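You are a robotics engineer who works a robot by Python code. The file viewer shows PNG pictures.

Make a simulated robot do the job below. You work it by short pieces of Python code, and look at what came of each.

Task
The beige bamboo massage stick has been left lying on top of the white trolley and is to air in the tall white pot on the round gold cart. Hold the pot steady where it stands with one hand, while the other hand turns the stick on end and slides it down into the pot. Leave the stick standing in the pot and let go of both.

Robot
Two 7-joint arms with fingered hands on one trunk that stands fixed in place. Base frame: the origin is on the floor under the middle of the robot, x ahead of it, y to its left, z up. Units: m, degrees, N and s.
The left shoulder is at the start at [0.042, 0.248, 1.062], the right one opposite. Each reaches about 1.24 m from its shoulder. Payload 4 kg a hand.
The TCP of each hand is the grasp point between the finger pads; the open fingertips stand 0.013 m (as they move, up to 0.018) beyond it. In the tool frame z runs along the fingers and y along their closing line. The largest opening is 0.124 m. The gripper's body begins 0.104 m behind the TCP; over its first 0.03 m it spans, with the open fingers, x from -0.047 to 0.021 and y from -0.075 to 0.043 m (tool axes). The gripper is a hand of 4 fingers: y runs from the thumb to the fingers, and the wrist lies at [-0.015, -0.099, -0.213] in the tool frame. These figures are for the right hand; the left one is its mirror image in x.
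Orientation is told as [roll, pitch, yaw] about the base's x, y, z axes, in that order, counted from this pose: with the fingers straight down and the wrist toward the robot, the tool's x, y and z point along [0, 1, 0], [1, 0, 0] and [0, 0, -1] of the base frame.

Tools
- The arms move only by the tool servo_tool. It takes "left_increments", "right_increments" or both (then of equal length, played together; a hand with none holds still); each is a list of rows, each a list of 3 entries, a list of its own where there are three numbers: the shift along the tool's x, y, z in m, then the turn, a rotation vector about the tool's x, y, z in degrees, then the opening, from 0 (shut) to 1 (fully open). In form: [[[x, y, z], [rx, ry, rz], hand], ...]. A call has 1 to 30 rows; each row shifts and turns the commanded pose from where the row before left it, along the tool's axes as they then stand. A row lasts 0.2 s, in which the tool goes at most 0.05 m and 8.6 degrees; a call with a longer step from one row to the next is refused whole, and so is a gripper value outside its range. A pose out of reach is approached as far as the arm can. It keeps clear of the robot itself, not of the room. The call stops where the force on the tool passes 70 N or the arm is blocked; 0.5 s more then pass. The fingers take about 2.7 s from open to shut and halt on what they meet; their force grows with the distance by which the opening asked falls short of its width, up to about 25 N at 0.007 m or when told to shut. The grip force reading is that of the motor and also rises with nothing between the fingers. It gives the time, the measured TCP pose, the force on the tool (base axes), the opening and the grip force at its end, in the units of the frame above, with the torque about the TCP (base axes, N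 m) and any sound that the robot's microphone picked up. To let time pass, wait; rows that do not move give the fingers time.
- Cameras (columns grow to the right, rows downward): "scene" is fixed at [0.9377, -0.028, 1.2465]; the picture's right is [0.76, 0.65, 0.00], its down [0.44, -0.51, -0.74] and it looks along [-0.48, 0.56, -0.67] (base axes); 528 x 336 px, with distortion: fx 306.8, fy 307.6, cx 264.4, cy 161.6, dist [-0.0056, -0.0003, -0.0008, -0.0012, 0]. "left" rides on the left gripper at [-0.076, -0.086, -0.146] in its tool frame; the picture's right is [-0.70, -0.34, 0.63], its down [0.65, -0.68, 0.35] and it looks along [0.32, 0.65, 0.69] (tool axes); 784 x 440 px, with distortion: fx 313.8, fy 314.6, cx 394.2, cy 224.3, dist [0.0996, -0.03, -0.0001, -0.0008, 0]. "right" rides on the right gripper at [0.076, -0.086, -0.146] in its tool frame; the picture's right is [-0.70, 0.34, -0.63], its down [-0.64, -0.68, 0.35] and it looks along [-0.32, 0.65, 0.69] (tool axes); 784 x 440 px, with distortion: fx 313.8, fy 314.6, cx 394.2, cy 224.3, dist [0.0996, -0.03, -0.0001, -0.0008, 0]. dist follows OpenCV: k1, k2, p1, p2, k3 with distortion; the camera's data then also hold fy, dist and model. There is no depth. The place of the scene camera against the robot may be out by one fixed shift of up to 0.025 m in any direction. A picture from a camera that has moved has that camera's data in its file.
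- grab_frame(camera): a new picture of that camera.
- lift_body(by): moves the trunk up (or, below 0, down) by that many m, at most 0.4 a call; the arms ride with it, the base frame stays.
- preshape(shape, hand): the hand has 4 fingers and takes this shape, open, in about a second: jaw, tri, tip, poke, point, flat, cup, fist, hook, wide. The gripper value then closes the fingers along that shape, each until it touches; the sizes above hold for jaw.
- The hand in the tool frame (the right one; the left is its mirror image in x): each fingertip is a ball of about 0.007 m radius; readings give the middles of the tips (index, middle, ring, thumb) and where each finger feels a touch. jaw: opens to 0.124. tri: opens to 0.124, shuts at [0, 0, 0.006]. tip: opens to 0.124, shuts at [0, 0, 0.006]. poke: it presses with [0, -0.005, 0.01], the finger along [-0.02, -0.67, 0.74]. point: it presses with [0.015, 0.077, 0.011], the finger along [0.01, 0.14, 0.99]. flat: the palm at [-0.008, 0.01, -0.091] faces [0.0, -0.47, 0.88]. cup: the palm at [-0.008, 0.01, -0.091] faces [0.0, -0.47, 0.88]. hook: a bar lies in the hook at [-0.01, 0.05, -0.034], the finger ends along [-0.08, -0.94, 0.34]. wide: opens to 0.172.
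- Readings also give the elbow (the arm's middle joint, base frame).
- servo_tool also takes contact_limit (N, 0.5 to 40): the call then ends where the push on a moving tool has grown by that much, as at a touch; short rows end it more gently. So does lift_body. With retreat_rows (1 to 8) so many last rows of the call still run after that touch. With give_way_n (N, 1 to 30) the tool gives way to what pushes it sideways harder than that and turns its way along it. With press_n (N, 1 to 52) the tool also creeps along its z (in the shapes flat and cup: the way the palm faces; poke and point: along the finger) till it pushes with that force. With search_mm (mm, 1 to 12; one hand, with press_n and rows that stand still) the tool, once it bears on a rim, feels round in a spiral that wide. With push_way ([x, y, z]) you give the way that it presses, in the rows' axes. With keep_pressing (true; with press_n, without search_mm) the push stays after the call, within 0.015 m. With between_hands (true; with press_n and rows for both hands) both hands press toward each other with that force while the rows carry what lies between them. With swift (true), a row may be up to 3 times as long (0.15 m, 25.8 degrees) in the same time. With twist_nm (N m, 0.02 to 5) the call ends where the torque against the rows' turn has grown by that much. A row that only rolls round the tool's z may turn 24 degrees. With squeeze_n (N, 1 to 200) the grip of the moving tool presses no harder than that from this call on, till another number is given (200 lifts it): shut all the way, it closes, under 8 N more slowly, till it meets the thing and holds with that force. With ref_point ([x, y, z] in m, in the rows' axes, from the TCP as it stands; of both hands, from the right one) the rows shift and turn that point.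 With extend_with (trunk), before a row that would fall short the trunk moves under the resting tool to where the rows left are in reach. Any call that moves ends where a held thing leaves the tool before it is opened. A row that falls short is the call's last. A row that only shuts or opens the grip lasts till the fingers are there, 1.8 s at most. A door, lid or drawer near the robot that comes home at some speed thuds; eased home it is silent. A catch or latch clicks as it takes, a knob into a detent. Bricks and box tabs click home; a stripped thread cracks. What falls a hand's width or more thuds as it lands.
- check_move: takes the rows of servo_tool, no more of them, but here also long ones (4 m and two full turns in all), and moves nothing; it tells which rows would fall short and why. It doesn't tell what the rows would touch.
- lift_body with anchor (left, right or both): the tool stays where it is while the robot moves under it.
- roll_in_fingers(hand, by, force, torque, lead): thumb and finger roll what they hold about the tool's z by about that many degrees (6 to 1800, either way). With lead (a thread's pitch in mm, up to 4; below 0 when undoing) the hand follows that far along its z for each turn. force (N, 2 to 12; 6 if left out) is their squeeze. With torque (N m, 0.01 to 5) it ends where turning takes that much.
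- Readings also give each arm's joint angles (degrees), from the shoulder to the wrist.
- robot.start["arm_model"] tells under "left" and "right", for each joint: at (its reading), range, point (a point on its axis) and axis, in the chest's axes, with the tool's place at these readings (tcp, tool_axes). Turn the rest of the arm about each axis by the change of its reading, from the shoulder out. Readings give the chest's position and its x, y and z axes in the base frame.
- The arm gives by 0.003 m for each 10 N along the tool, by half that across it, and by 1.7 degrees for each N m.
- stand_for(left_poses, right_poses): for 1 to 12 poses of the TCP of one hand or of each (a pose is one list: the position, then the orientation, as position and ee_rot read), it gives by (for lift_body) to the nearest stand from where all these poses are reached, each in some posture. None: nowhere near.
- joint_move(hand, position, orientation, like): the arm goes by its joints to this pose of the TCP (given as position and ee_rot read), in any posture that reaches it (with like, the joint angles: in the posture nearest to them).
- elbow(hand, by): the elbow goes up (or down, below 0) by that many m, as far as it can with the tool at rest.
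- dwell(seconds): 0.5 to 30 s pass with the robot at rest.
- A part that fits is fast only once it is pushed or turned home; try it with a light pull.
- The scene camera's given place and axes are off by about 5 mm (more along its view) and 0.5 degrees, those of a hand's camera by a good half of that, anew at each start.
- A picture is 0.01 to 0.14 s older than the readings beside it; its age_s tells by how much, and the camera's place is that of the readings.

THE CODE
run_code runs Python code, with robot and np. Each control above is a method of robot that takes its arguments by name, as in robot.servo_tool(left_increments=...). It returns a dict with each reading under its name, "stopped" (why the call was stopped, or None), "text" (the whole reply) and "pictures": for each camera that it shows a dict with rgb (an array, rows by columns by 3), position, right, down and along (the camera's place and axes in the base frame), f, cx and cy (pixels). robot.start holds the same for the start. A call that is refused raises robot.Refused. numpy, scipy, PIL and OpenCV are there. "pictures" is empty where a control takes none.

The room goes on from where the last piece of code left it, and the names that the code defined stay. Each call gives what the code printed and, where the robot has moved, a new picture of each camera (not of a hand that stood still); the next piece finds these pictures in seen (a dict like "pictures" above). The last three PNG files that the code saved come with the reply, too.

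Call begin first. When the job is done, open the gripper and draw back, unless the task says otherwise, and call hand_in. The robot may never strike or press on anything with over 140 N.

Request:
begin()

```text
The code runs in /workdir/runs/start0.
clock: 0.0
left_position: [0.4273, 0.6278, 0.8311]
left_ee_rot: [-0.3, 0.1, -0.1]
left_force: [-0.6, -0.2, 0.8]
left_moment: [-0.05, 0.02, 0.0]
left_gripper_width: 0.1236
left_grip_force: 0.0
left_shape: jaw
left_fingertips: [[-0.0078, 0.0698, 0.0051], [0.009, 0.069, 0.0051], [0.0258, 0.0702, -0.0001], [0.0, -0.0692, 0.0005]]
left_joint angles: [-10.7, 47.7, 50.2, 131.1, 64.6, -94.3, 5.4]
left_elbow: [-0.0432, 0.6518, 0.743]
right_position: [0.6242, 0.1046, 0.8143]
right_ee_rot: [-0.2, 0.1, 0.0]
right_force: [0.2, -0.4, -0.4]
right_moment: [0.02, -0.01, 0.0]
right_gripper_width: 0.1238
right_grip_force: 0.0
right_shape: jaw
right_fingertips: [[0.0084, 0.0691, 0.0049], [-0.0087, 0.0691, 0.0039], [-0.0262, 0.0694, 0.0005], [-0.0001, -0.069, 0.0013]]
right_joint angles: [69.0, 14.4, -63.6, 117.1, 29.3, -112.1, 73.2]
right_elbow: [0.4977, -0.3477, 0.8202]
trunk travel left (down, up): [-0.225, 0.253]
chest position: [0.0062, 0.0044, 1.065]
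chest axes: [[0.9877, -0.0006, -0.1565], [0.0, 1.0, -0.0036], [0.1565, 0.0036, 0.9877]]
at 0 s; pictures: scene, right, left
```

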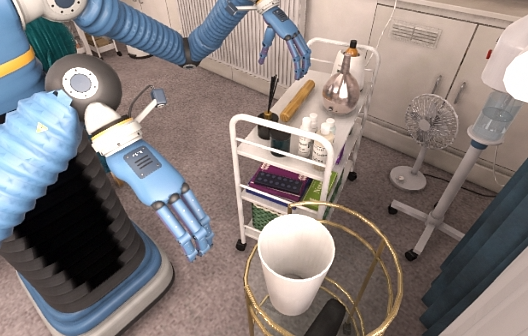

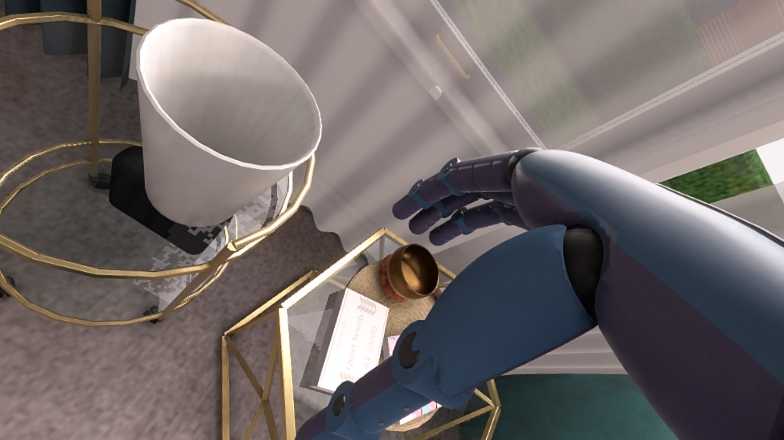

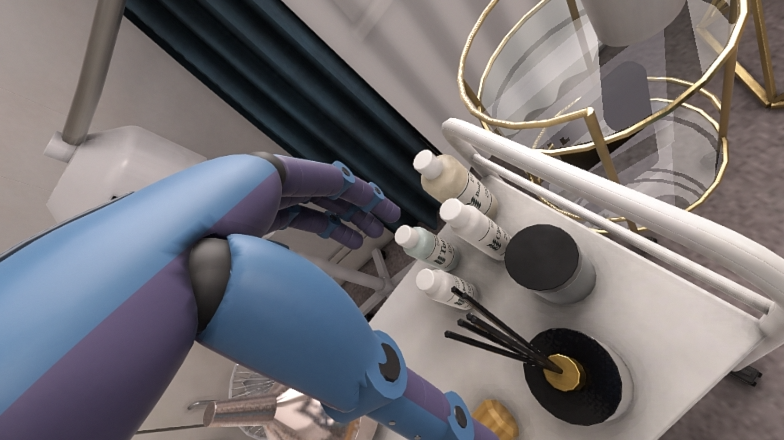

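```python
import numpy as np, cv2
from PIL import Image
print(robot.start.keys())
for k,v in robot.start['pictures'].items():
    print(k,{a:(b if a!='rgb' else b.shape) for a,b in v.items()})
print(robot.start['arm_model'])
s=robot.start['pictures']['scene']['rgb']
Image.fromarray(s).resize((1584,1008),Image.LANCZOS).save('s.png')
Image.fromarray(s[20:200,210:400]).resize((190*6,180*6),Image.LANCZOS).save('s2.png')
print(robot.start['text'])
```

```text
dict_keys(['stopped', 'text', 'clock', 'left_position', 'left_ee_rot', 'left_force', 'left_moment', 'left_gripper_width', 'left_grip_force', 'left_shape', 'left_fingertips', 'left_joint angles', 'left_elbow', 'right_position', 'right_ee_rot', 'right_force', 'right_moment', 'right_gripper_width', 'right_grip_force', 'right_shape', 'right_fingertips', 'right_joint angles', 'right_elbow', 'trunk travel left (down, up)', 'chest position', 'chest axes', 'pictures', 'arm_model'])
scene {'position': array([ 0.9377, -0.028 ,  1.2465]), 'right': array([0.7583, 0.6519, 0.    ]), 'down': array([ 0.4357, -0.5069, -0.7438]), 'along': array([-0.4849,  0.5641, -0.6684]), 'f': 306.8, 'cx': 264.4, 'cy': 161.6, 'fy': 307.6, 'dist': array([-0.0056, -0.0003, -0.0008, -0.0012,  0.    ]), 'model': 'radial', 'age_s': 0.03, 'rgb': (336, 528, 3)}
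right {'position': array([0.5369, 0.1798, 0.9621]), 'right': array([ 0.337 , -0.6962,  0.6338]), 'down': array([-0.6832, -0.6441, -0.3441]), 'along': array([ 0.6478, -0.3171, -0.6927]), 'f': 313.8, 'cx': 394.2, 'cy': 224.3, 'fy': 314.6, 'dist': array([ 0.0996, -0.03  , -0.0001, -0.0008,  0.    ]), 'model': 'radial', 'age_s': 0.038, 'rgb': (440, 784, 3)}
left {'position': array([0.3403, 0.552 , 0.9778]), 'right': array([-0.3388, -0.696 , -0.6331]), 'down': array([-0.6813,  0.6455, -0.3451]), 'along': array([ 0.6489,  0.3145, -0.6929]), 'f': 313.8, 'cx': 394.2, 'cy': 224.3, 'fy': 314.6, 'dist': array([ 0.0996, -0.03  , -0.0001, -0.0008,  0.    ]), 'model': 'radial', 'age_s': 0.017, 'rgb': (440, 784, 3)}
{'left': {'at': [-10.71, 47.72, 50.18, 131.05, 64.64, -94.31, 5.43], 'range': [[-66.0, 170.0], [-23.0, 147.0], [-147.0, 147.0], [2.0, 144.0], [-164.0, 164.0], [-115.0, 115.0], [-172.0, 172.0]], 'point': [[0.0359, 0.1589, 0.0021], [0.0358, 0.2442, 0.0024], [0.0166, 0.36, -0.1003], [-0.0014, 0.649, -0.3239], [0.1101, 0.6666, -0.2136], [0.3169, 0.6345, 0.0369], [0.3566, 0.6347, -0.0012]], 'axis': [[0.0006, -1.0, -0.0036], [0.9832, 0.0012, -0.1824], [0.1231, -0.7421, 0.6589], [0.6691, -0.4283, -0.6074], [-0.6336, 0.0986, -0.7674], [-0.0646, -0.9951, -0.0746], [-0.7212, -0.0051, 0.6927]], 'slides': [False, False, False, False, False, False, False], 'tcp': [0.4486, 0.6208, -0.1579], 'tool_axes': [[-0.001, 1.0, 0.0063], [0.9873, 0.0, 0.159], [0.159, 0.0064, -0.9873]]}, 'right': {'at': [69.0, 14.39, -63.61, 117.06, 29.32, -112.12, 73.21], 'range': [[-66.0, 170.0], [-23.0, 147.0], [-147.0, 147.0], [2.0, 144.0], [-164.0, 164.0], [-115.0, 115.0], [-172.0, 172.0]], 'point': [[0.0361, -0.1666, 0.001], [0.0361, -0.2519, 0.0007], [0.1774, -0.2904, -0.0531], [0.5204, -0.3485, -0.1662], [0.5427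, -0.2064, -0.1013], [0.5144, 0.0822, 0.0487], [0.554, 0.0825, 0.0105]], 'axis': [[0.0006, -1.0, -0.0036], [-0.3551, 0.0032, -0.9348], [0.9057, -0.2467, -0.3448], [0.215, -0.4336, 0.8751], [-0.0866, 0.8841, 0.4593], [0.6639, -0.2925, 0.6882], [0.7207, 0.0049, -0.6932]], 'slides': [False, False, False, False, False, False, False], 'tcp': [0.646, 0.0985, -0.1461], 'tool_axes': [[-0.0009, 1.0, 0.0061], [0.9874, 0.0, 0.1584], [0.1584, 0.0062, -0.9873]]}}
clock: 0.0
left_position: [0.4273, 0.6278, 0.8311]
left_ee_rot: [-0.3, 0.1, -0.1]
left_force: [-0.6, -0.2, 0.8]
left_moment: [-0.05, 0.02, 0.0]
left_gripper_width: 0.1236
left_grip_force: 0.0
left_shape: jaw
left_fingertips: [[-0.0078, 0.0698, 0.0051], [0.009, 0.069, 0.0051], [0.0258, 0.0702, -0.0001], [0.0, -0.0692, 0.0005]]
left_joint angles: [-10.7, 47.7, 50.2, 131.1, 64.6, -94.3, 5.4]
left_elbow: [-0.0432, 0.6518, 0.743]
right_position: [0.6242, 0.1046, 0.8143]
right_ee_rot: [-0.2, 0.1, 0.0]
right_force: [0.2, -0.4, -0.4]
right_moment: [0.02, -0.01, 0.0]
right_gripper_width: 0.1238
right_grip_force: 0.0
right_shape: jaw
right_fingertips: [[0.0084, 0.0691, 0.0049], [-0.0087, 0.0691, 0.0039], [-0.0262, 0.0694, 0.0005], [-0.0001, -0.069, 0.0013]]
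right_joint angles: [69.0, 14.4, -63.6, 117.1, 29.3, -112.1, 73.2]
right_elbow: [0.4977, -0.3477, 0.8202]
trunk travel left (down, up): [-0.225, 0.253]
chest position: [0.0062, 0.0044, 1.065]
chest axes: [[0.9877, -0.0006, -0.1565], [0.0, 1.0, -0.0036], [0.1565, 0.0036, 0.9877]]
at 0 s; pictures: s.png, s2.png
```

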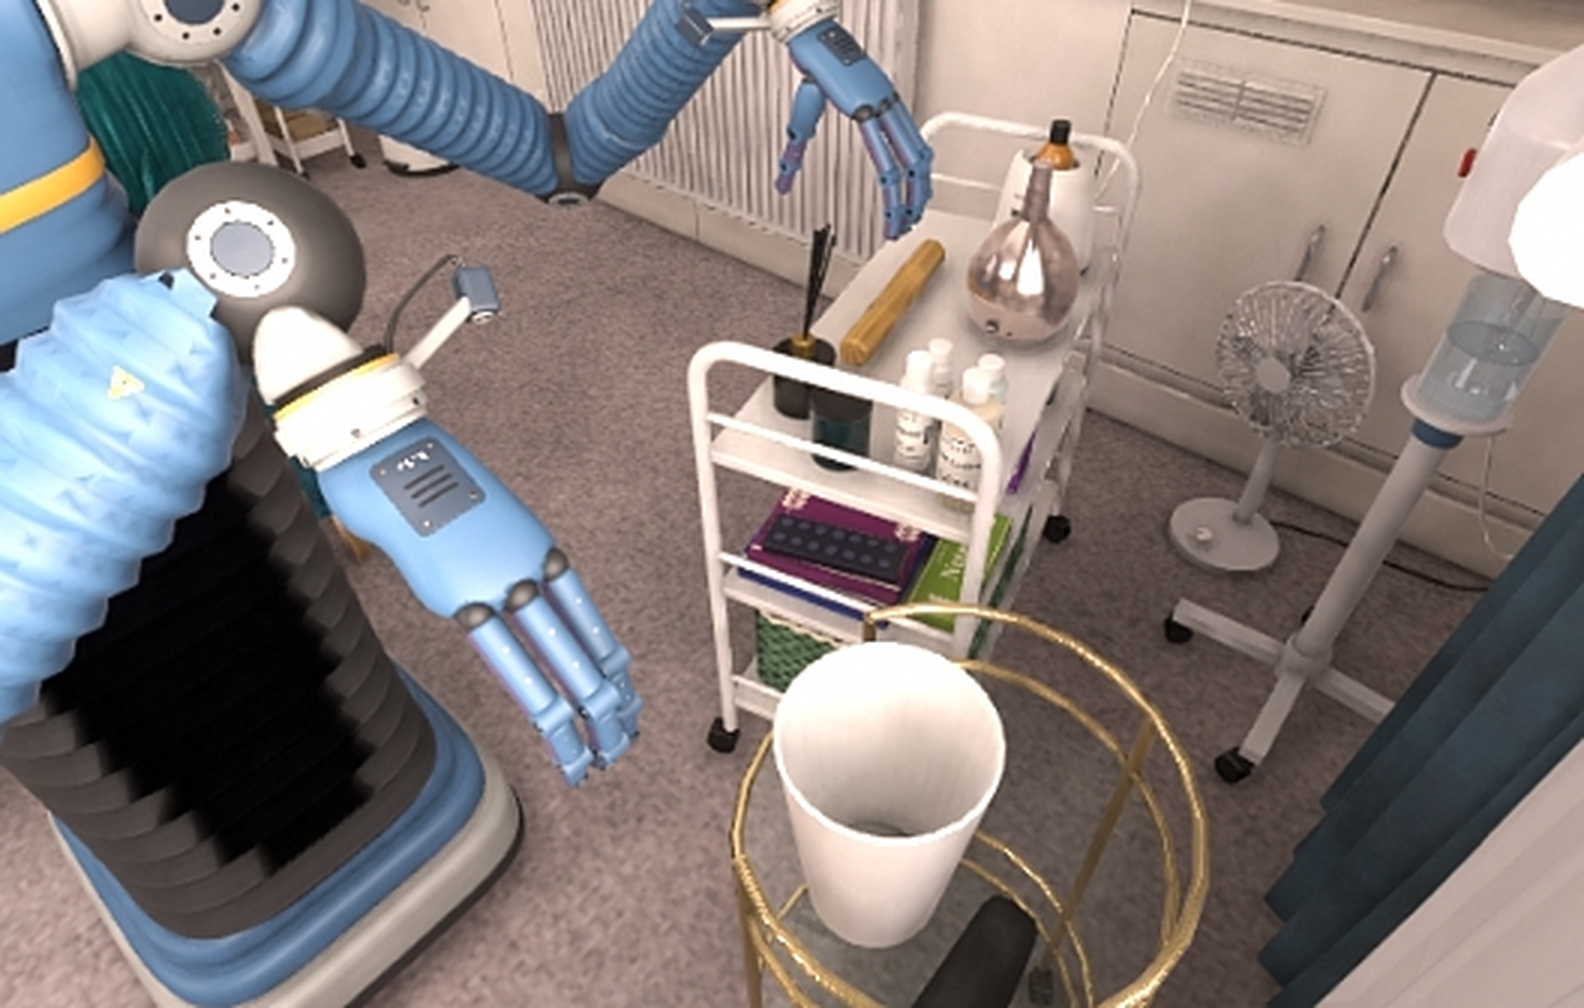

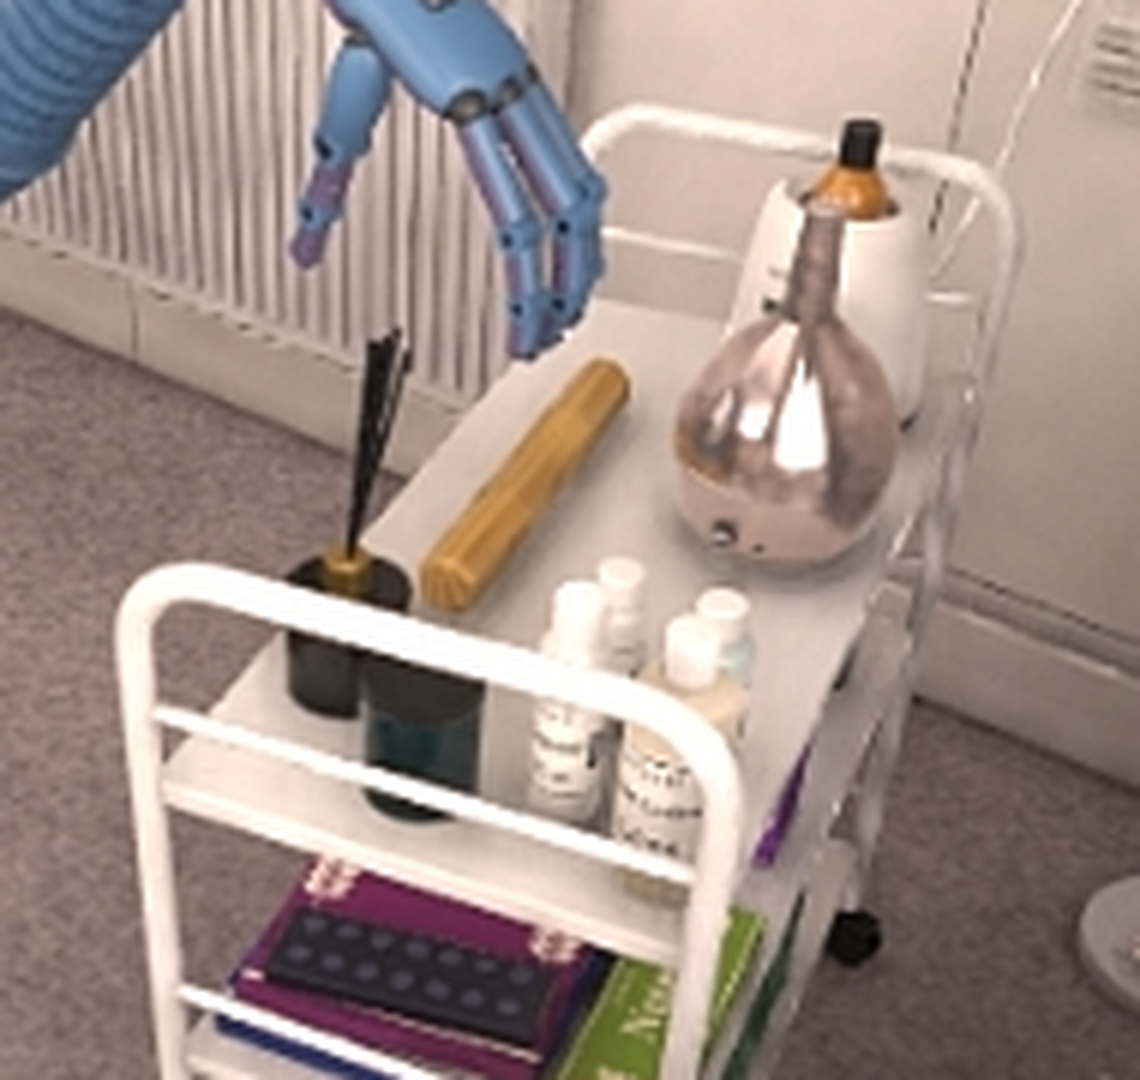

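```python
from scipy.spatial.transform import Rotation as Rot
from scipy.optimize import least_squares
np.set_printoptions(precision=4,suppress=True)
def K(c): return np.array([[c['f'],0,c['cx']],[0,c.get('fy',c['f']),c['cy']],[0,0,1.]])
def Rc(c): return np.array([c['right'],c['down'],c['along']],float)
def ray(c,u,v):
    p=cv2.undistortPointsIter(np.array([[[u,v]]],float),K(c),np.array(c['dist'],float),None,None,(3,100,1e-9))[0,0]
    d=Rc(c).T@np.array([p[0],p[1],1]); return np.array(c['position'],float),d/np.linalg.norm(d)
def proj(c,P):
    P=np.atleast_2d(P).astype(float); q=(P-c['position'])@Rc(c).T
    return cv2.projectPoints(q,np.zeros(3),np.zeros(3),K(c),np.array(c['dist'],float))[0][:,0]
def tri(*obs):
    A=np.zeros((3,3));b=np.zeros(3);rs=[]
    for c,u,v in obs:
        o,d=ray(c,u,v);M=np.eye(3)-np.outer(d,d);A+=M;b+=M@o;rs.append((o,M))
    P=np.linalg.solve(A,b); return P,[round(float(np.linalg.norm(M@(P-o))),4) for o,M in rs]
def atz(c,u,v,z):
    o,d=ray(c,u,v); return o+d*(z-o[2])/d[2]
R0=np.array([[0,1,0],[1,0,0],[0,0,-1.]]).T
def Rof(e): return Rot.from_euler('xyz',e,degrees=True).as_matrix()@R0
def eof(R): return Rot.from_matrix(R@R0.T).as_euler('xyz',degrees=True)
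P0=robot.start['pictures']
st=robot.start
for h in ['left','right']:
    R=Rof(st[h+'_ee_rot']);p=np.array(st[h+'_position'])
    T=p+np.array(st[h+'_fingertips'])@R.T
    print(h,T,proj(P0['scene'],T)*3+1)
def crop(c,x0,y0,x1,y1,s,name,grid=20):
    im=Image.fromarray(c['rgb'][y0:y1,x0:x1]).resize(((x1-x0)*s,(y1-y0)*s),Image.BICUBIC)
    a=np.array(im)
    if grid:
      for x in range((x0//grid+1)*grid,x1,grid):
        X=int((x-x0+.5)*s); cv2.line(a,(X,0),(X,12),(255,0,0),1); cv2.putText(a,str(x),(X-12,24),0,0.4,(255,0,0),1)
        for y in range((y0//grid+1)*grid,y1,grid):
            cv2.circle(a,(X,int((y-y0+.5)*s)),1,(255,0,0),-1)
      for y in range((y0//grid+1)*grid,y1,grid):
        Y=int((y-y0+.5)*s); cv2.line(a,(0,Y),(12,Y),(255,0,0),1); cv2.putText(a,str(y),(14,Y+4),0,0.4,(255,0,0),1)
    Image.fromarray(a).save(name)
crop(P0['right'],0,0,400,340,3,'a.png')
crop(P0['left'],380,0,784,440,3,'b.png')
crop(P0['scene'],230,180,420,336,6,'c.png',10)
```

```text
left [[0.4971 0.6199 0.8259]
 [0.4963 0.6367 0.8258]
 [0.4975 0.6535 0.8309]
 [0.3581 0.6279 0.8307]] [[888.4814 263.16  ]
 [898.3597 256.3838]
 [910.2029 245.405 ]
 [782.2941 211.8002]]
right [[0.6933 0.113  0.8093]
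 [0.6933 0.0959 0.8103]
 [0.6936 0.0784 0.8138]
 [0.5552 0.1045 0.8131]] [[618.804  762.6875]
 [593.6637 783.7467]
 [566.4159 804.208 ]
 [453.2033 634.2032]]
at 0 s; pictures: a.png, b.png, c.png
```

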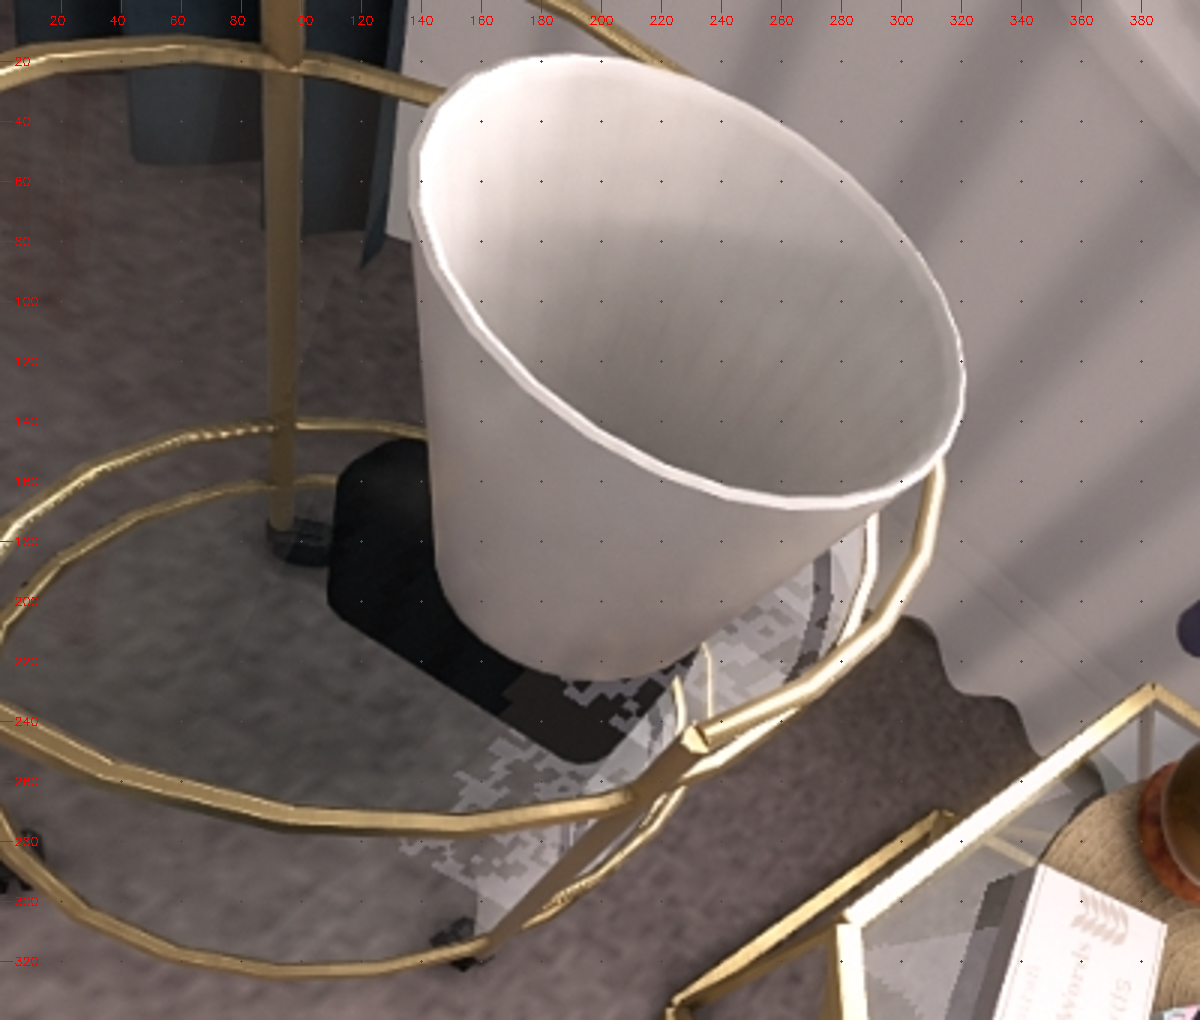

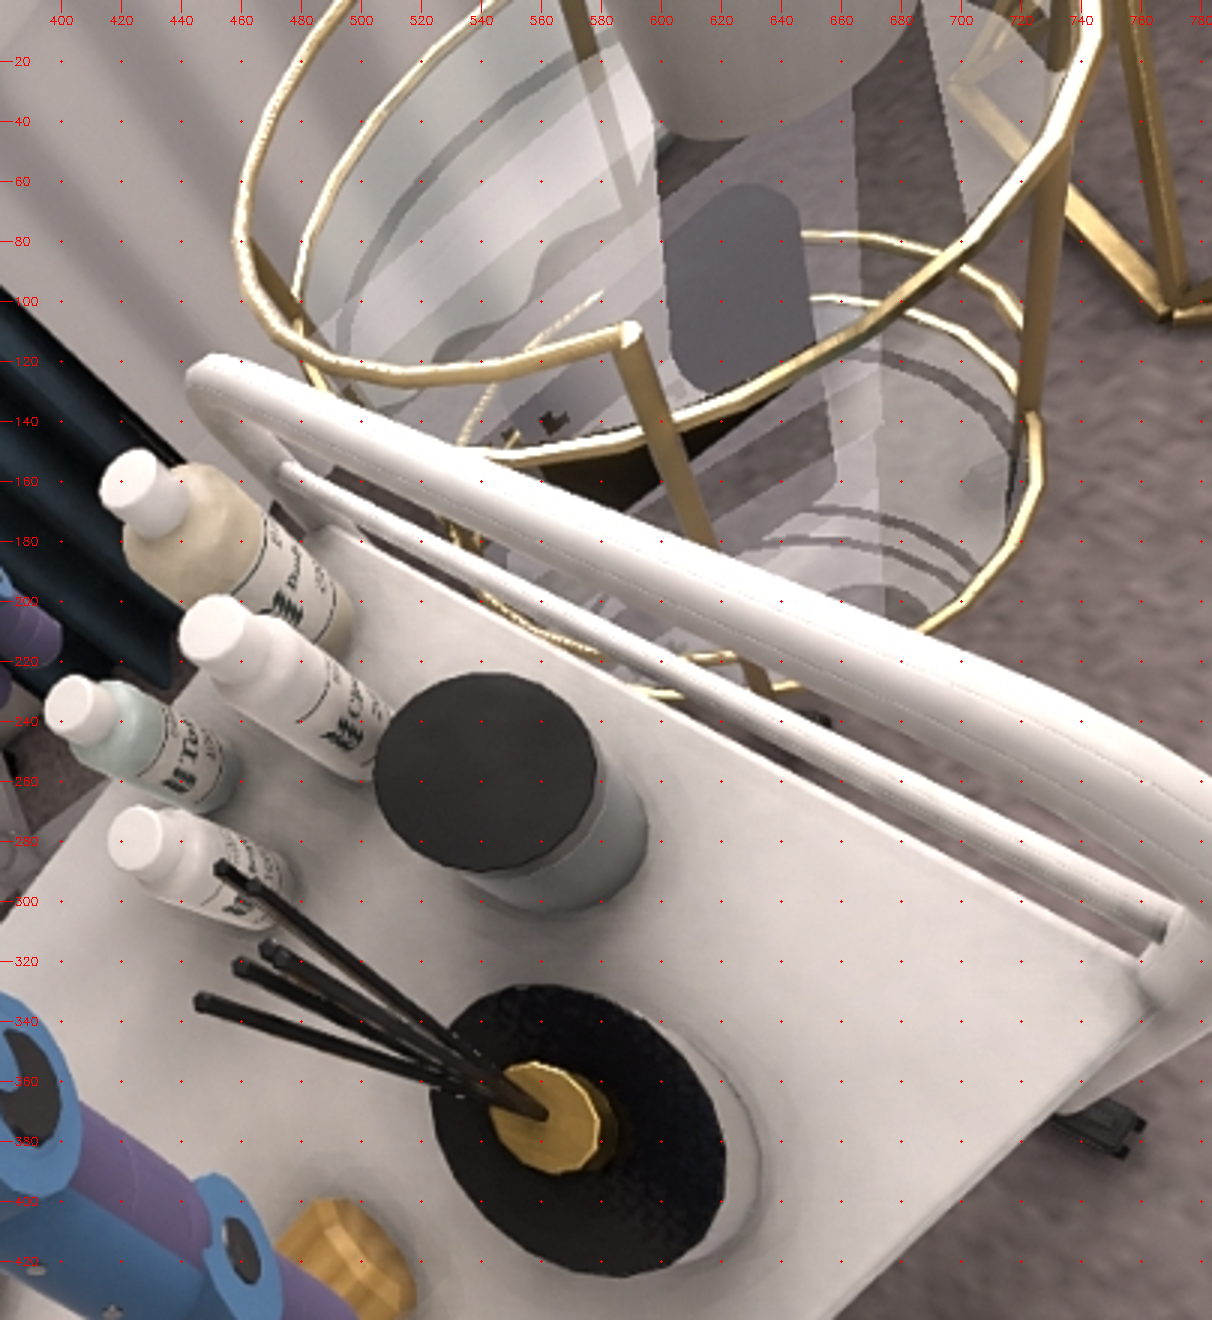

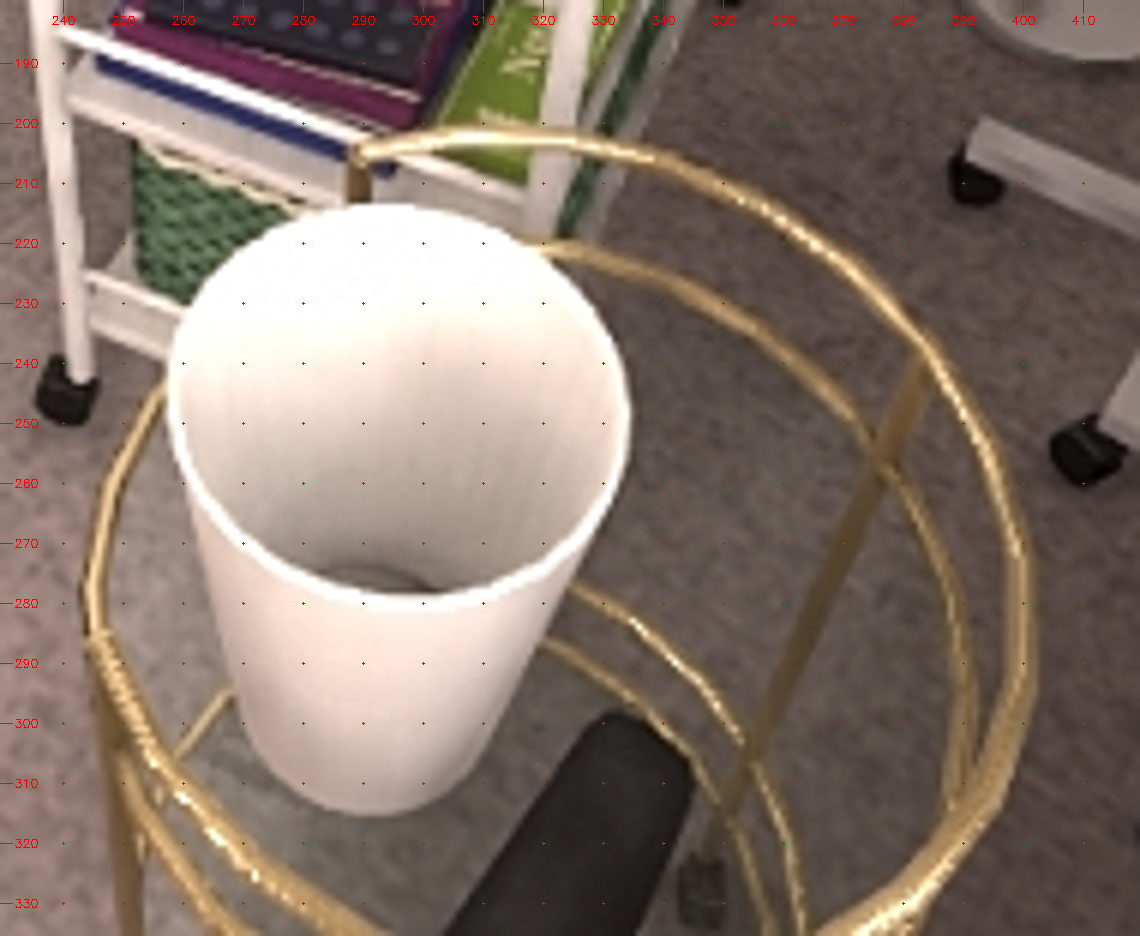

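```python
crop(P0['scene'],240,20,380,180,7,'a.png',10)
crop(P0['scene'],140,170,240,280,9,'b.png',10)
```

```text
at 0 s; pictures: a.png, b.png
```

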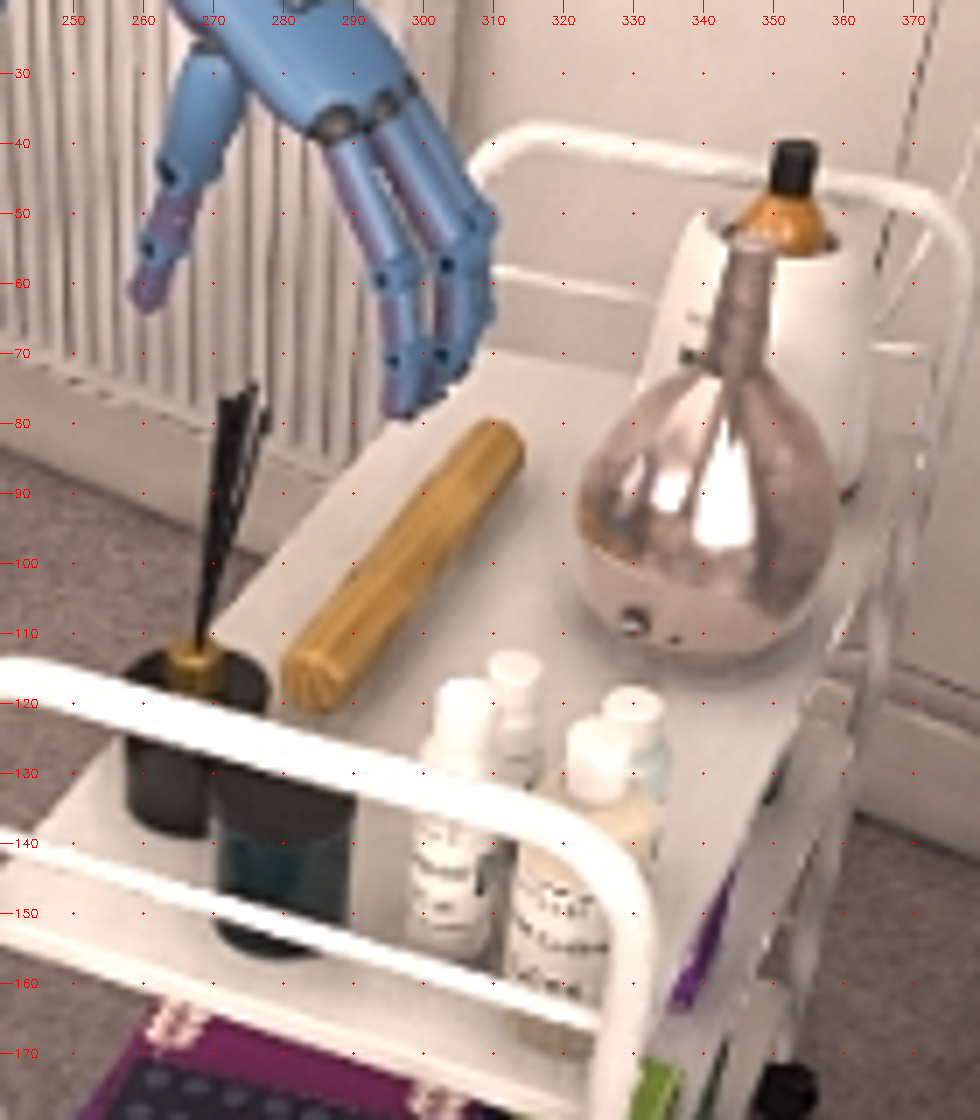

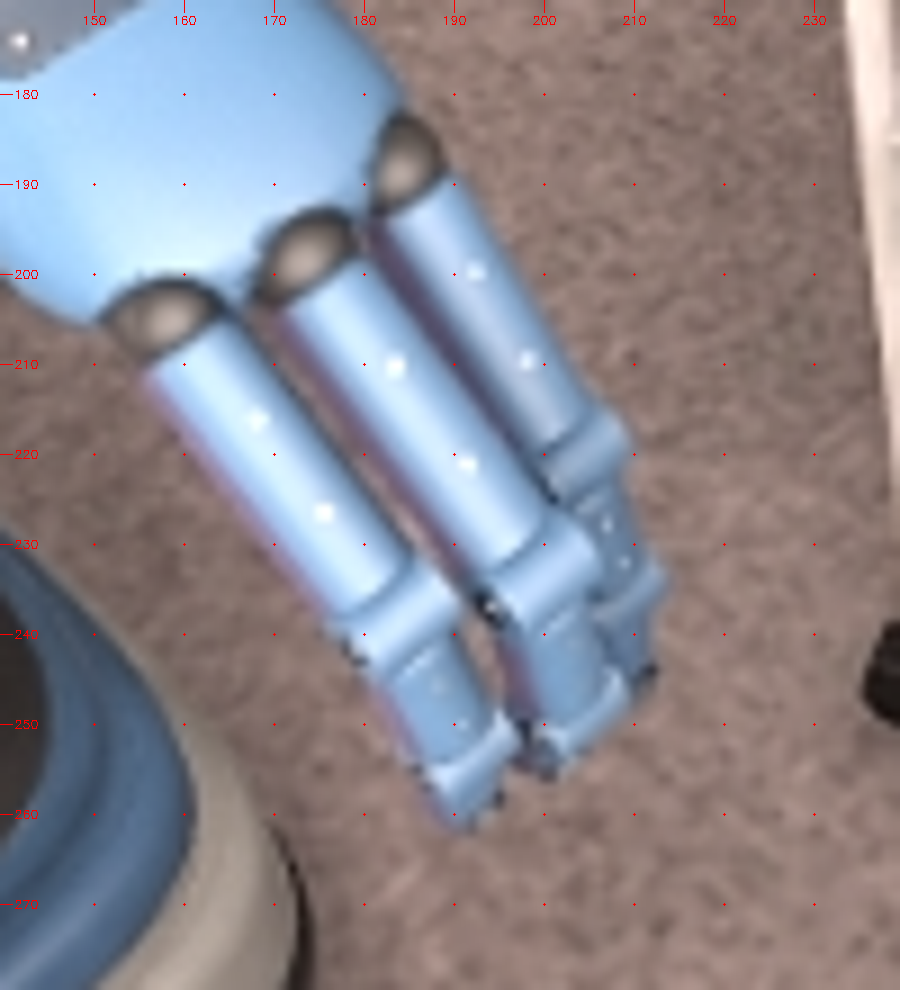

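```python
import copy
def adj(c,x):
    c=dict(c);Q=Rot.from_rotvec(x[3:6]).as_matrix()
    c['position']=np.array(c['position'])+x[:3]
    for k in ['right','down','along']: c[k]=Q@np.array(c[k])
    return c
known=[([0.3581,0.6279,0.8307],(260.7,61.3)),([0.4971,0.6199,0.8259],(297,77)),([0.6933,0.113,0.8093],(208,243)),([0.6933,0.0959,0.8103],(200,250.5)),([0.6936,0.0784,0.8138],(191,258))]
L0,Rr0,S0=P0['left'],P0['right'],P0['scene']
pairs={'beige':(L0,(423,160),(325,123.8)),'white':(L0,(450,210),(306,118.3)),'green':(L0,(404,236),(330,120.3)),'white2':(L0,(425,280),(313,114.8)),'gold':(L0,(561,372),(267.5,113)),'railL':(L0,(590,110),(289,204.5)),'railR':(Rr0,(232,246),(247,286))}
def res(x):
    c=adj(S0,x);r=[]
    for P,uv in known: r+=list((proj(c,P)[0]-uv)/1.5)
    for k,(h,a,b) in pairs.items():
        o1,d1=ray(h,*a);o2,d2=ray(c,*b);n=np.cross(d1,d2);n/=np.linalg.norm(n);r.append(n@(o1-o2)/0.004)
    r+=list(x[:3]/0.015)+list(x[3:]/0.008);return r
f=least_squares(res,np.zeros(6));xs=f.x;print(xs,np.round(f.fun,1))
S=adj(S0,xs)
for k,(h,a,b) in pairs.items(): print(k,tri((h,*a),(S,*b)))
rimR=[(137,55),(146,33),(160,23),(190,18),(230,25),(260,40),(290,67),(310,95),(320,125),(314,150),(295,164),(270,167),(240,164),(200,145),(170,118),(150,92)]
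rimS=[(258,245),(262,230),(273,219.5),(294,213.7),(315,220),(329,232),(334,248),(330,263),(320,273.5),(297,280.3),(280,277.5),(265,265.5)]
def res2(x):
    r=[]
    for c,pts in [(Rr0,rimR),(S,rimS)]:
        for u,v in pts:
            P=atz(c,u,v,x[2]); r.append(np.hypot(*(P[:2]-x[:2]))-x[3])
    return r
f=least_squares(res2,[0.8,0.1,0.8,0.06]);print('rim',f.x,np.round(np.array(f.fun)*1000,1))
print('stick near',tri((L0,495,415),(S,284.5,116.5)))
```

```text
[-0.0017 -0.0036 -0.0232 -0.0107  0.0036 -0.0032] [ 0.8 -0.4  0.8  0.1  0.4  0.3  0.1 -0.  -0.1 -0.5 -0.4 -0.  -0.2  0.1
 -0.3 -1.3 -0.3 -0.1 -0.2 -1.5 -1.3  0.5 -0.4]
beige (array([0.6111, 0.5953, 0.7349]), [0.0007, 0.0007])
white (array([0.5437, 0.6052, 0.7188]), [0.0001, 0.0001])
green (array([0.5835, 0.6779, 0.6905]), [0.0005, 0.0005])
white2 (array([0.5204, 0.6829, 0.6812]), [0.0001, 0.0001])
gold (array([0.3856, 0.6195, 0.6631]), [0.0006, 0.0006])
railL (array([0.6309, 0.415 , 0.5758]), [0.0027, 0.0027])
railR (array([0.6993, 0.1768, 0.5734]), [0.0006, 0.0006])
rim [0.7141 0.2731 0.9994 0.2352] [ -1.4   2.2   4.7   8.   10.9  11.5   9.9   6.7   1.9  -3.4  -7.2  -9.3
 -10.6 -10.   -7.9  -5.6   0.6 -14.7 -27.  -34.7 -27.  -13.3   2.5  15.4
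  23.6  28.8  27.1  18.2]
stick near (array([0.389 , 0.7134, 0.6036]), [0.002, 0.002])
at 0 s; pictures: none, as the robot has not moved
```

```python
c0=tri((Rr0,222,92),(S,296,246));print(c0)
f=least_squares(res2,[*c0[0],0.06]);print('rim',f.x,np.round(np.array(f.fun)*1000,1));rim=f.x
botR=[(146,190),(152,205),(165,217),(185,225),(205,226.5),(222,222)]
botS=[(272,302),(278,310),(291,315),(303,312),(310,304)]
botL=[(600,40),(620,45),(640,41),(660,31),(680,14)]
def res3(x):
    r=[]
    for c,pts in [(Rr0,botR),(S,botS),(L0,botL)]:
        for u,v in pts:
            P=atz(c,u,v,x[2]); r.append(np.hypot(*(P[:2]-x[:2]))-x[3])
    return r
f=least_squares(res3,[rim[0],rim[1],0.52,0.04]);print('bot',f.x,np.round(np.array(f.fun)*1000,1))
for z in [0.585,0.6,0.615]: print(atz(S,284.5,116.5,z),atz(S,310.5,83.5,z))
print('shelf corner',tri((L0,760,333),(S,236,143)))
```

```text
(array([0.7612, 0.2684, 0.6916]), [0.0059, 0.0059])
rim [0.7647 0.2555 0.7111 0.073 ] [ 1.9  2.2  2.1  1.6  2.8  2.6 -1.3 -2.4 -0.8  0.1 -0.1 -1.1  0.5 -0.2
 -1.8 -0.9  0.3 -0.  -1.3 -1.3 -3.2 -1.3 -1.4 -1.6 -1.1  0.7  3.1  2.1]
bot [0.7615 0.2536 0.5019 0.0506] [ 1.5  0.9 -0.  -1.4 -1.8 -1.5 -3.6 -1.6  0.6  2.5  3.1 -4.2 -3.7 -0.
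  2.8  6.3]
[0.3722 0.7332 0.585 ] [0.305  1.0019 0.585 ]
[0.3855 0.7152 0.6   ] [0.3199 0.9777 0.6   ]
[0.3987 0.6973 0.615 ] [0.3347 0.9534 0.615 ]
shelf corner (array([0.357 , 0.4939, 0.6004]), [0.0011, 0.0011])
at 0 s; pictures: none, as the robot has not moved
```

```python
print('reeds',tri((L0,453,289),(S,277,79)),tri((L0,447,333),(S,275.5,75)),tri((L0,470,315),(S,272,77)))
last=dict(robot.start); grip={'left':1.0,'right':1.0}
def pose(h): return np.array(last[h+'_position'],float),Rof(last[h+'_ee_rot'])
def mkrows(h,wps,step=0.03,ang=6,g=None,n=None,start=None):
    p,R=start if start else pose(h); rows=[]; g=grip[h] if g is None else g
    for (p1,R1) in wps:
        p1=np.array(p1,float); R1=R if R1 is None else (Rof(R1) if np.ndim(R1)==1 else R1)
        rv=Rot.from_matrix(R.T@R1).as_rotvec()
        m=n or max(1,int(np.ceil(max(np.linalg.norm(p1-p)/step,np.degrees(np.linalg.norm(rv))/ang))))
        dp=(p1-p)/m; dR=Rot.from_rotvec(rv/m).as_matrix()
        for i in range(m):
            rows.append([list(map(float,R.T@dp)),list(map(float,np.degrees(rv/m))),float(g)]); R=R@dR
        p=p1
    return rows
def show(r,hs=('left','right')):
    print('t',r.get('clock'),'stopped',r['stopped'])
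    for h in hs:
        print(h,r[h+'_position'],r[h+'_ee_rot'],'F',r[h+'_force'],'M',r[h+'_moment'],'w',r[h+'_gripper_width'],'gf',r[h+'_grip_force'],'J',r[h+'_joint angles'],'elb',r[h+'_elbow'])
    for k in r:
        if any(s in k for s in ['touch','sound','heard','feel']): print(k,r[k])
def upd(r):
    last.update(r); return r
def move(h,wps,step=0.03,ang=6,g=None,n=None,**kw):
    rows=mkrows(h,wps,step,ang,g,n)
    if g is not None: grip[h]=g
    for i in range(0,len(rows),30):
        r=upd(robot.servo_tool(**{h+'_increments':rows[i:i+30]},**kw))
        if r['stopped']: break
    show(r,(h,)); return r
def chk(h,wps,**kw):
    r=robot.check_move(**{h+'_increments':mkrows(h,wps,**kw)}); print(r['text']); return r
chk('left',[([0.41,0.64,0.89],None),([0.27,0.86,0.87],[0,0,0])])
```

```text
reeds (array([0.4288, 0.6143, 0.8013]), [0.0013, 0.0013]) (array([0.4091, 0.6318, 0.8007]), [0.0013, 0.0013]) (array([0.4099, 0.6136, 0.8013]), [0.0007, 0.0007])
every row is in reach
left fingertips at the last pose, as now bent (base frame): [[0.337, 0.85, 0.868], [0.337, 0.867, 0.868], [0.338, 0.884, 0.873], [0.199, 0.857, 0.872]]
at 0 s; pictures: scene
```

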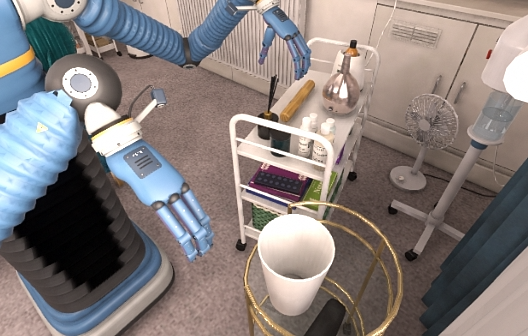

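```python
print('wall foot',atz(S,205,68,0),atz(S,280,100,0),atz(S,370,140,0))
r=move('left',[([0.41,0.64,0.89],None),([0.29,0.86,0.88],[0,0,0])])
```

```text
wall foot [-1.16    1.5873  0.    ] [-0.3063  1.5877  0.    ] [0.4389 1.5733 0.    ]
t 3.7 stopped None
left [0.2857, 0.8577, 0.8817] [0.3, 0.0, 0.0] F [0.1, 0.3, 0.0] M [-0.01, 0.01, 0.02] w 0.1238 gf 0.1 J [-21.5, 48.4, 77.9, 109.7, 77.3, -99.5, -21.8] elb [-0.1126, 0.6601, 0.7849]
at 4 s; pictures: scene, left
```

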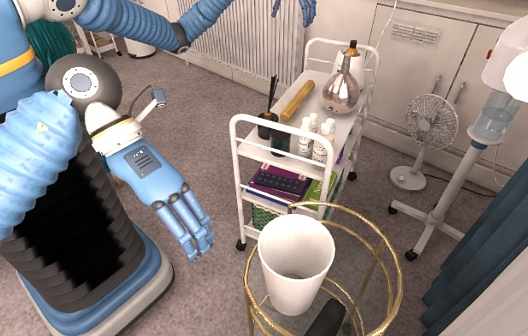

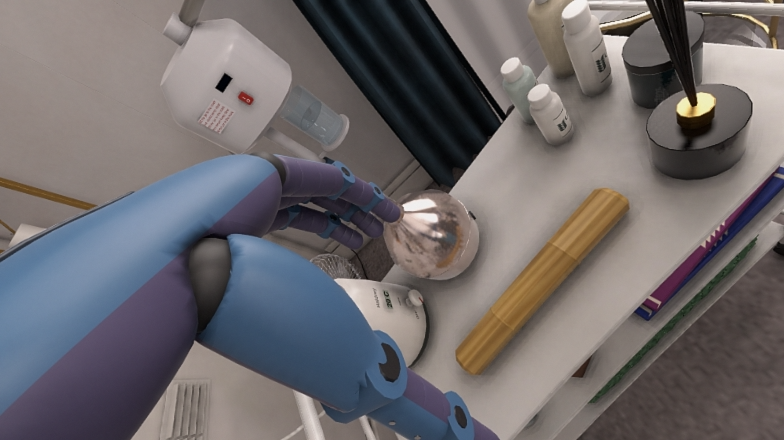

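```python
L1=seen['left'];S1=adj(seen['scene'],xs)
crop(L1,420,150,680,400,4,'a.png',20)
crop(S1,270,70,330,130,14,'b.png',10)
print('gold',tri((L0,561,372),(L1,696,106)),'white2',tri((L0,425,280),(L1,538,93)),'green',tri((L0,404,236),(L1,510,65)))
print(L1['position'])
```

```text
gold (array([0.3839, 0.6171, 0.6715]), [0.0002, 0.0002]) white2 (array([0.5176, 0.6808, 0.6869]), [0.0005, 0.0005]) green (array([0.5785, 0.6749, 0.6983]), [0.0016, 0.0016])
[0.2017 0.7828 1.0279]
at 4 s; pictures: a.png, b.png
```

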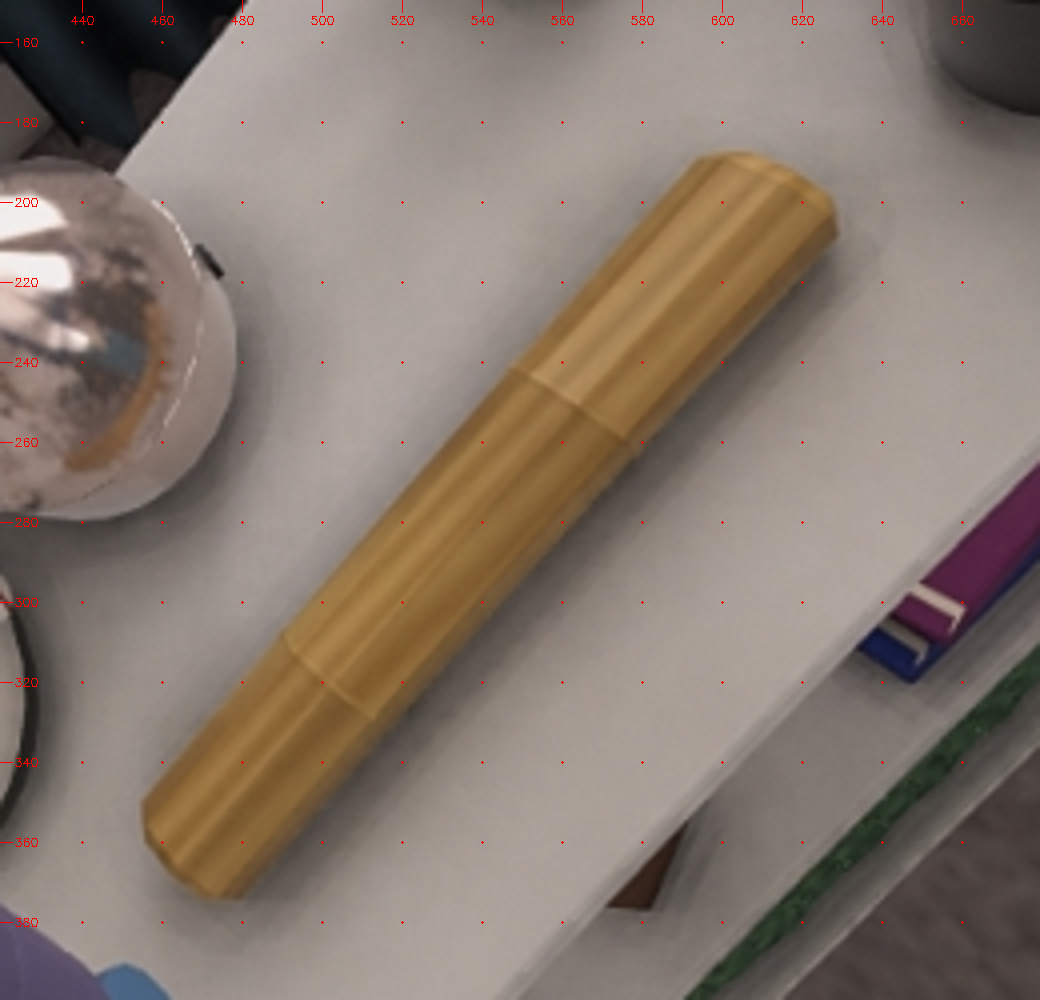

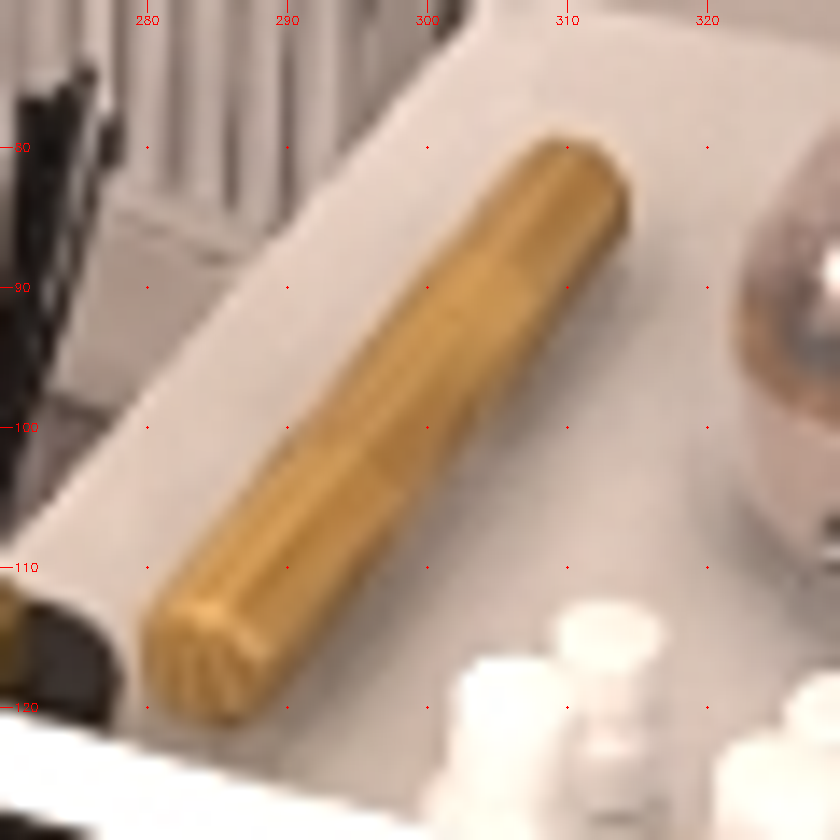

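```python
A,ea=tri((L1,613,195),(S,284.3,117),(L0,497,413));B,eb=tri((L1,467,365),(S,310.5,83.5))
print(A,ea,B,eb,np.linalg.norm(A-B))
A2=tri((L1,613,195),(L0,497,413));print(A2)
for z in [0.60,0.61,0.62]:
    a=atz(L1,613,195,z);b=atz(L1,467,365,z);print(z,a,b,np.linalg.norm(a-b))
    u=(b-a)/np.linalg.norm(b-a)
    # radius from the two silhouettes
    for px in [(570,217),(604,233),(520,272),(545,295),(470,331),(495,352)]:
        o,d=ray(L1,*px);n=np.cross(d,u);n/=np.linalg.norm(n);print('  ',px,round(n@(o-a),4),end='')
    print()
print('vase top',tri((L1,398,213),(S,347,54.5)))
print('knob',tri((L1,472,214),(S,330,108.5)))
print('shelf edge',[atz(L1,u,v,0.59) for u,v in [(680,260),(550,392),(455,185),(520,105)]])
print('diffuser top rim',[atz(L1,u,v,0.655) for u,v in [(647,125),(680,151),(720,143),(752,108),(720,85)]])
```

```text
[0.3902 0.7071 0.6064] [0.0029, 0.0019, 0.0036] [0.321  0.9762 0.6011] [0.0002, 0.0002] 0.2780169643735142
(array([0.3877, 0.7065, 0.6143]), [0.002, 0.002])
0.6 [0.3921 0.7031 0.6   ] [0.3214 0.9769 0.6   ] 0.2828082553695005
   (570, 217) 0.0196   (604, 233) -0.0197   (520, 272) 0.0223   (545, 295) -0.0166   (470, 331) 0.0234   (495, 352) -0.0155
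0.61 [0.3876 0.705  0.61  ] [0.3186 0.9724 0.61  ] 0.2761990416427068
   (570, 217) 0.0192   (604, 233) -0.0192   (520, 272) 0.0217   (545, 295) -0.0162   (470, 331) 0.0228   (495, 352) -0.0151
0.62 [0.3832 0.7068 0.62  ] [0.3158 0.9679 0.62  ] 0.2695898279159132
   (570, 217) 0.0187   (604, 233) -0.0188   (520, 272) 0.0212   (545, 295) -0.0158   (470, 331) 0.0223   (495, 352) -0.0147
vase top (array([0.4767, 0.9085, 0.773 ]), [0.0221, 0.0221])
knob (array([0.4933, 0.8461, 0.6135]), [0.0004, 0.0004])
shelf edge [array([0.2996, 0.7119, 0.59  ]), array([0.2541, 0.9033, 0.59  ]), array([0.5824, 0.843 , 0.59  ]), array([0.6162, 0.6804, 0.59  ])]
diffuser top rim [array([0.408 , 0.6429, 0.655 ]), array([0.3647, 0.649 , 0.655 ]), array([0.3493, 0.6282, 0.655 ]), array([0.3585, 0.5931, 0.655 ]), array([0.3945, 0.5856, 0.655 ])]
at 4 s; pictures: none, as the robot has not moved
```

```python
railS=[(289,204.5),(315,202),(340,206.5),(365,219.5),(384,238),(396,260),(400,285),(394,314),(380,330),(247,286),(258,310),(280,331)]
pts=np.array([atz(S,u,v,0.575) for u,v in railS])
f=least_squares(lambda x:np.hypot(*(pts[:,:2]-x[:2]).T)-x[2],[0.8,0.3,0.2]);print('rail',f.x,np.round(f.fun*1000))
print('handle corner far',tri((L0,447,122),(S,329,143)))
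for z in [0.74,0.76,0.78]: print(z,atz(S,233,120,z),atz(S,329,143,z),atz(L0,447,122,z),atz(S,311,40,z))
print('post foot',tri((L0,770,325),(S,236,147)))
print(robot.stand_for(left_poses=[[0.378,0.75,0.606,20,0,14.5],[0.378,0.75,0.85,20,0,14.5],[0.763,0.255,0.99,-70,0,60],[0.763,0.255,0.745,-70,0,60]],right_poses=[[0.763,0.255,0.65,70,0,0],[0.763,0.12,0.70,70,0,0]])['text'])
chk('right',[([0.70,0.05,0.80],[70,0,0]),([0.763,0.10,0.70],None),([0.763,0.255,0.65],None)],step=0.05,ang=8)
```

```text
rail [0.7884 0.329  0.178 ] [ 2. -0.  0. -0. -1. -1. -1.  2.  0. -2.  0.  0.]
handle corner far (array([0.6525, 0.5505, 0.7157]), [0.0026, 0.0026])
0.74 [0.4105 0.4434 0.74  ] [0.6665 0.5258 0.74  ] [0.621 0.549 0.74 ] [0.2515 1.0597 0.74  ]
0.76 [0.4323 0.4238 0.76  ] [0.6777 0.5028 0.76  ] [0.5974 0.5493 0.76  ] [0.2799 1.0146 0.76  ]
0.78 [0.454  0.4041 0.78  ] [0.6888 0.4797 0.78  ] [0.5738 0.5495 0.78  ] [0.3082 0.9694 0.78  ]
post foot (array([0.3608, 0.4855, 0.5911]), [0.0036, 0.0036])
by: 0.0
every row is in reach
right fingertips at the last pose, as now bent (base frame): [[0.831, 0.262, 0.659], [0.831, 0.257, 0.643], [0.832, 0.246, 0.629], [0.693, 0.256, 0.653]]
at 4 s; pictures: scene
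```

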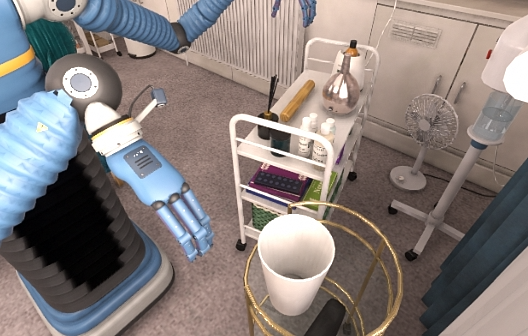

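```python
r=move('right',[([0.66,0.03,0.83],[25,0,0])])
R1=robot.grab_frame(camera='right')['pictures']['right']
Image.fromarray(R1['rgb']).save('a.png')
r=move('right',[([0.74,0.05,0.79],[68,0,0])])
```

```text
t 5.8 stopped None
right [0.6587, 0.0303, 0.8306] [24.9, 0.0, -0.2] F [0.4, 0.1, 0.5] M [-0.02, -0.01, 0.0] w 0.1238 gf 0.1 J [60.1, 29.1, -51.0, 122.8, 37.7, -87.7, 76.7] elb [0.4236, -0.4777, 0.7869]
t 8.0 stopped None
right [0.7412, 0.0499, 0.7915] [68.2, -0.2, 0.0] F [0.1, 0.5, 0.1] M [0.02, 0.03, 0.02] w 0.1238 gf 0.0 J [41.5, 27.8, -38.4, 109.5, 49.5, -41.6, 72.2] elb [0.3192, -0.4716, 0.685]
at 8 s; pictures: scene, right, a.png
```

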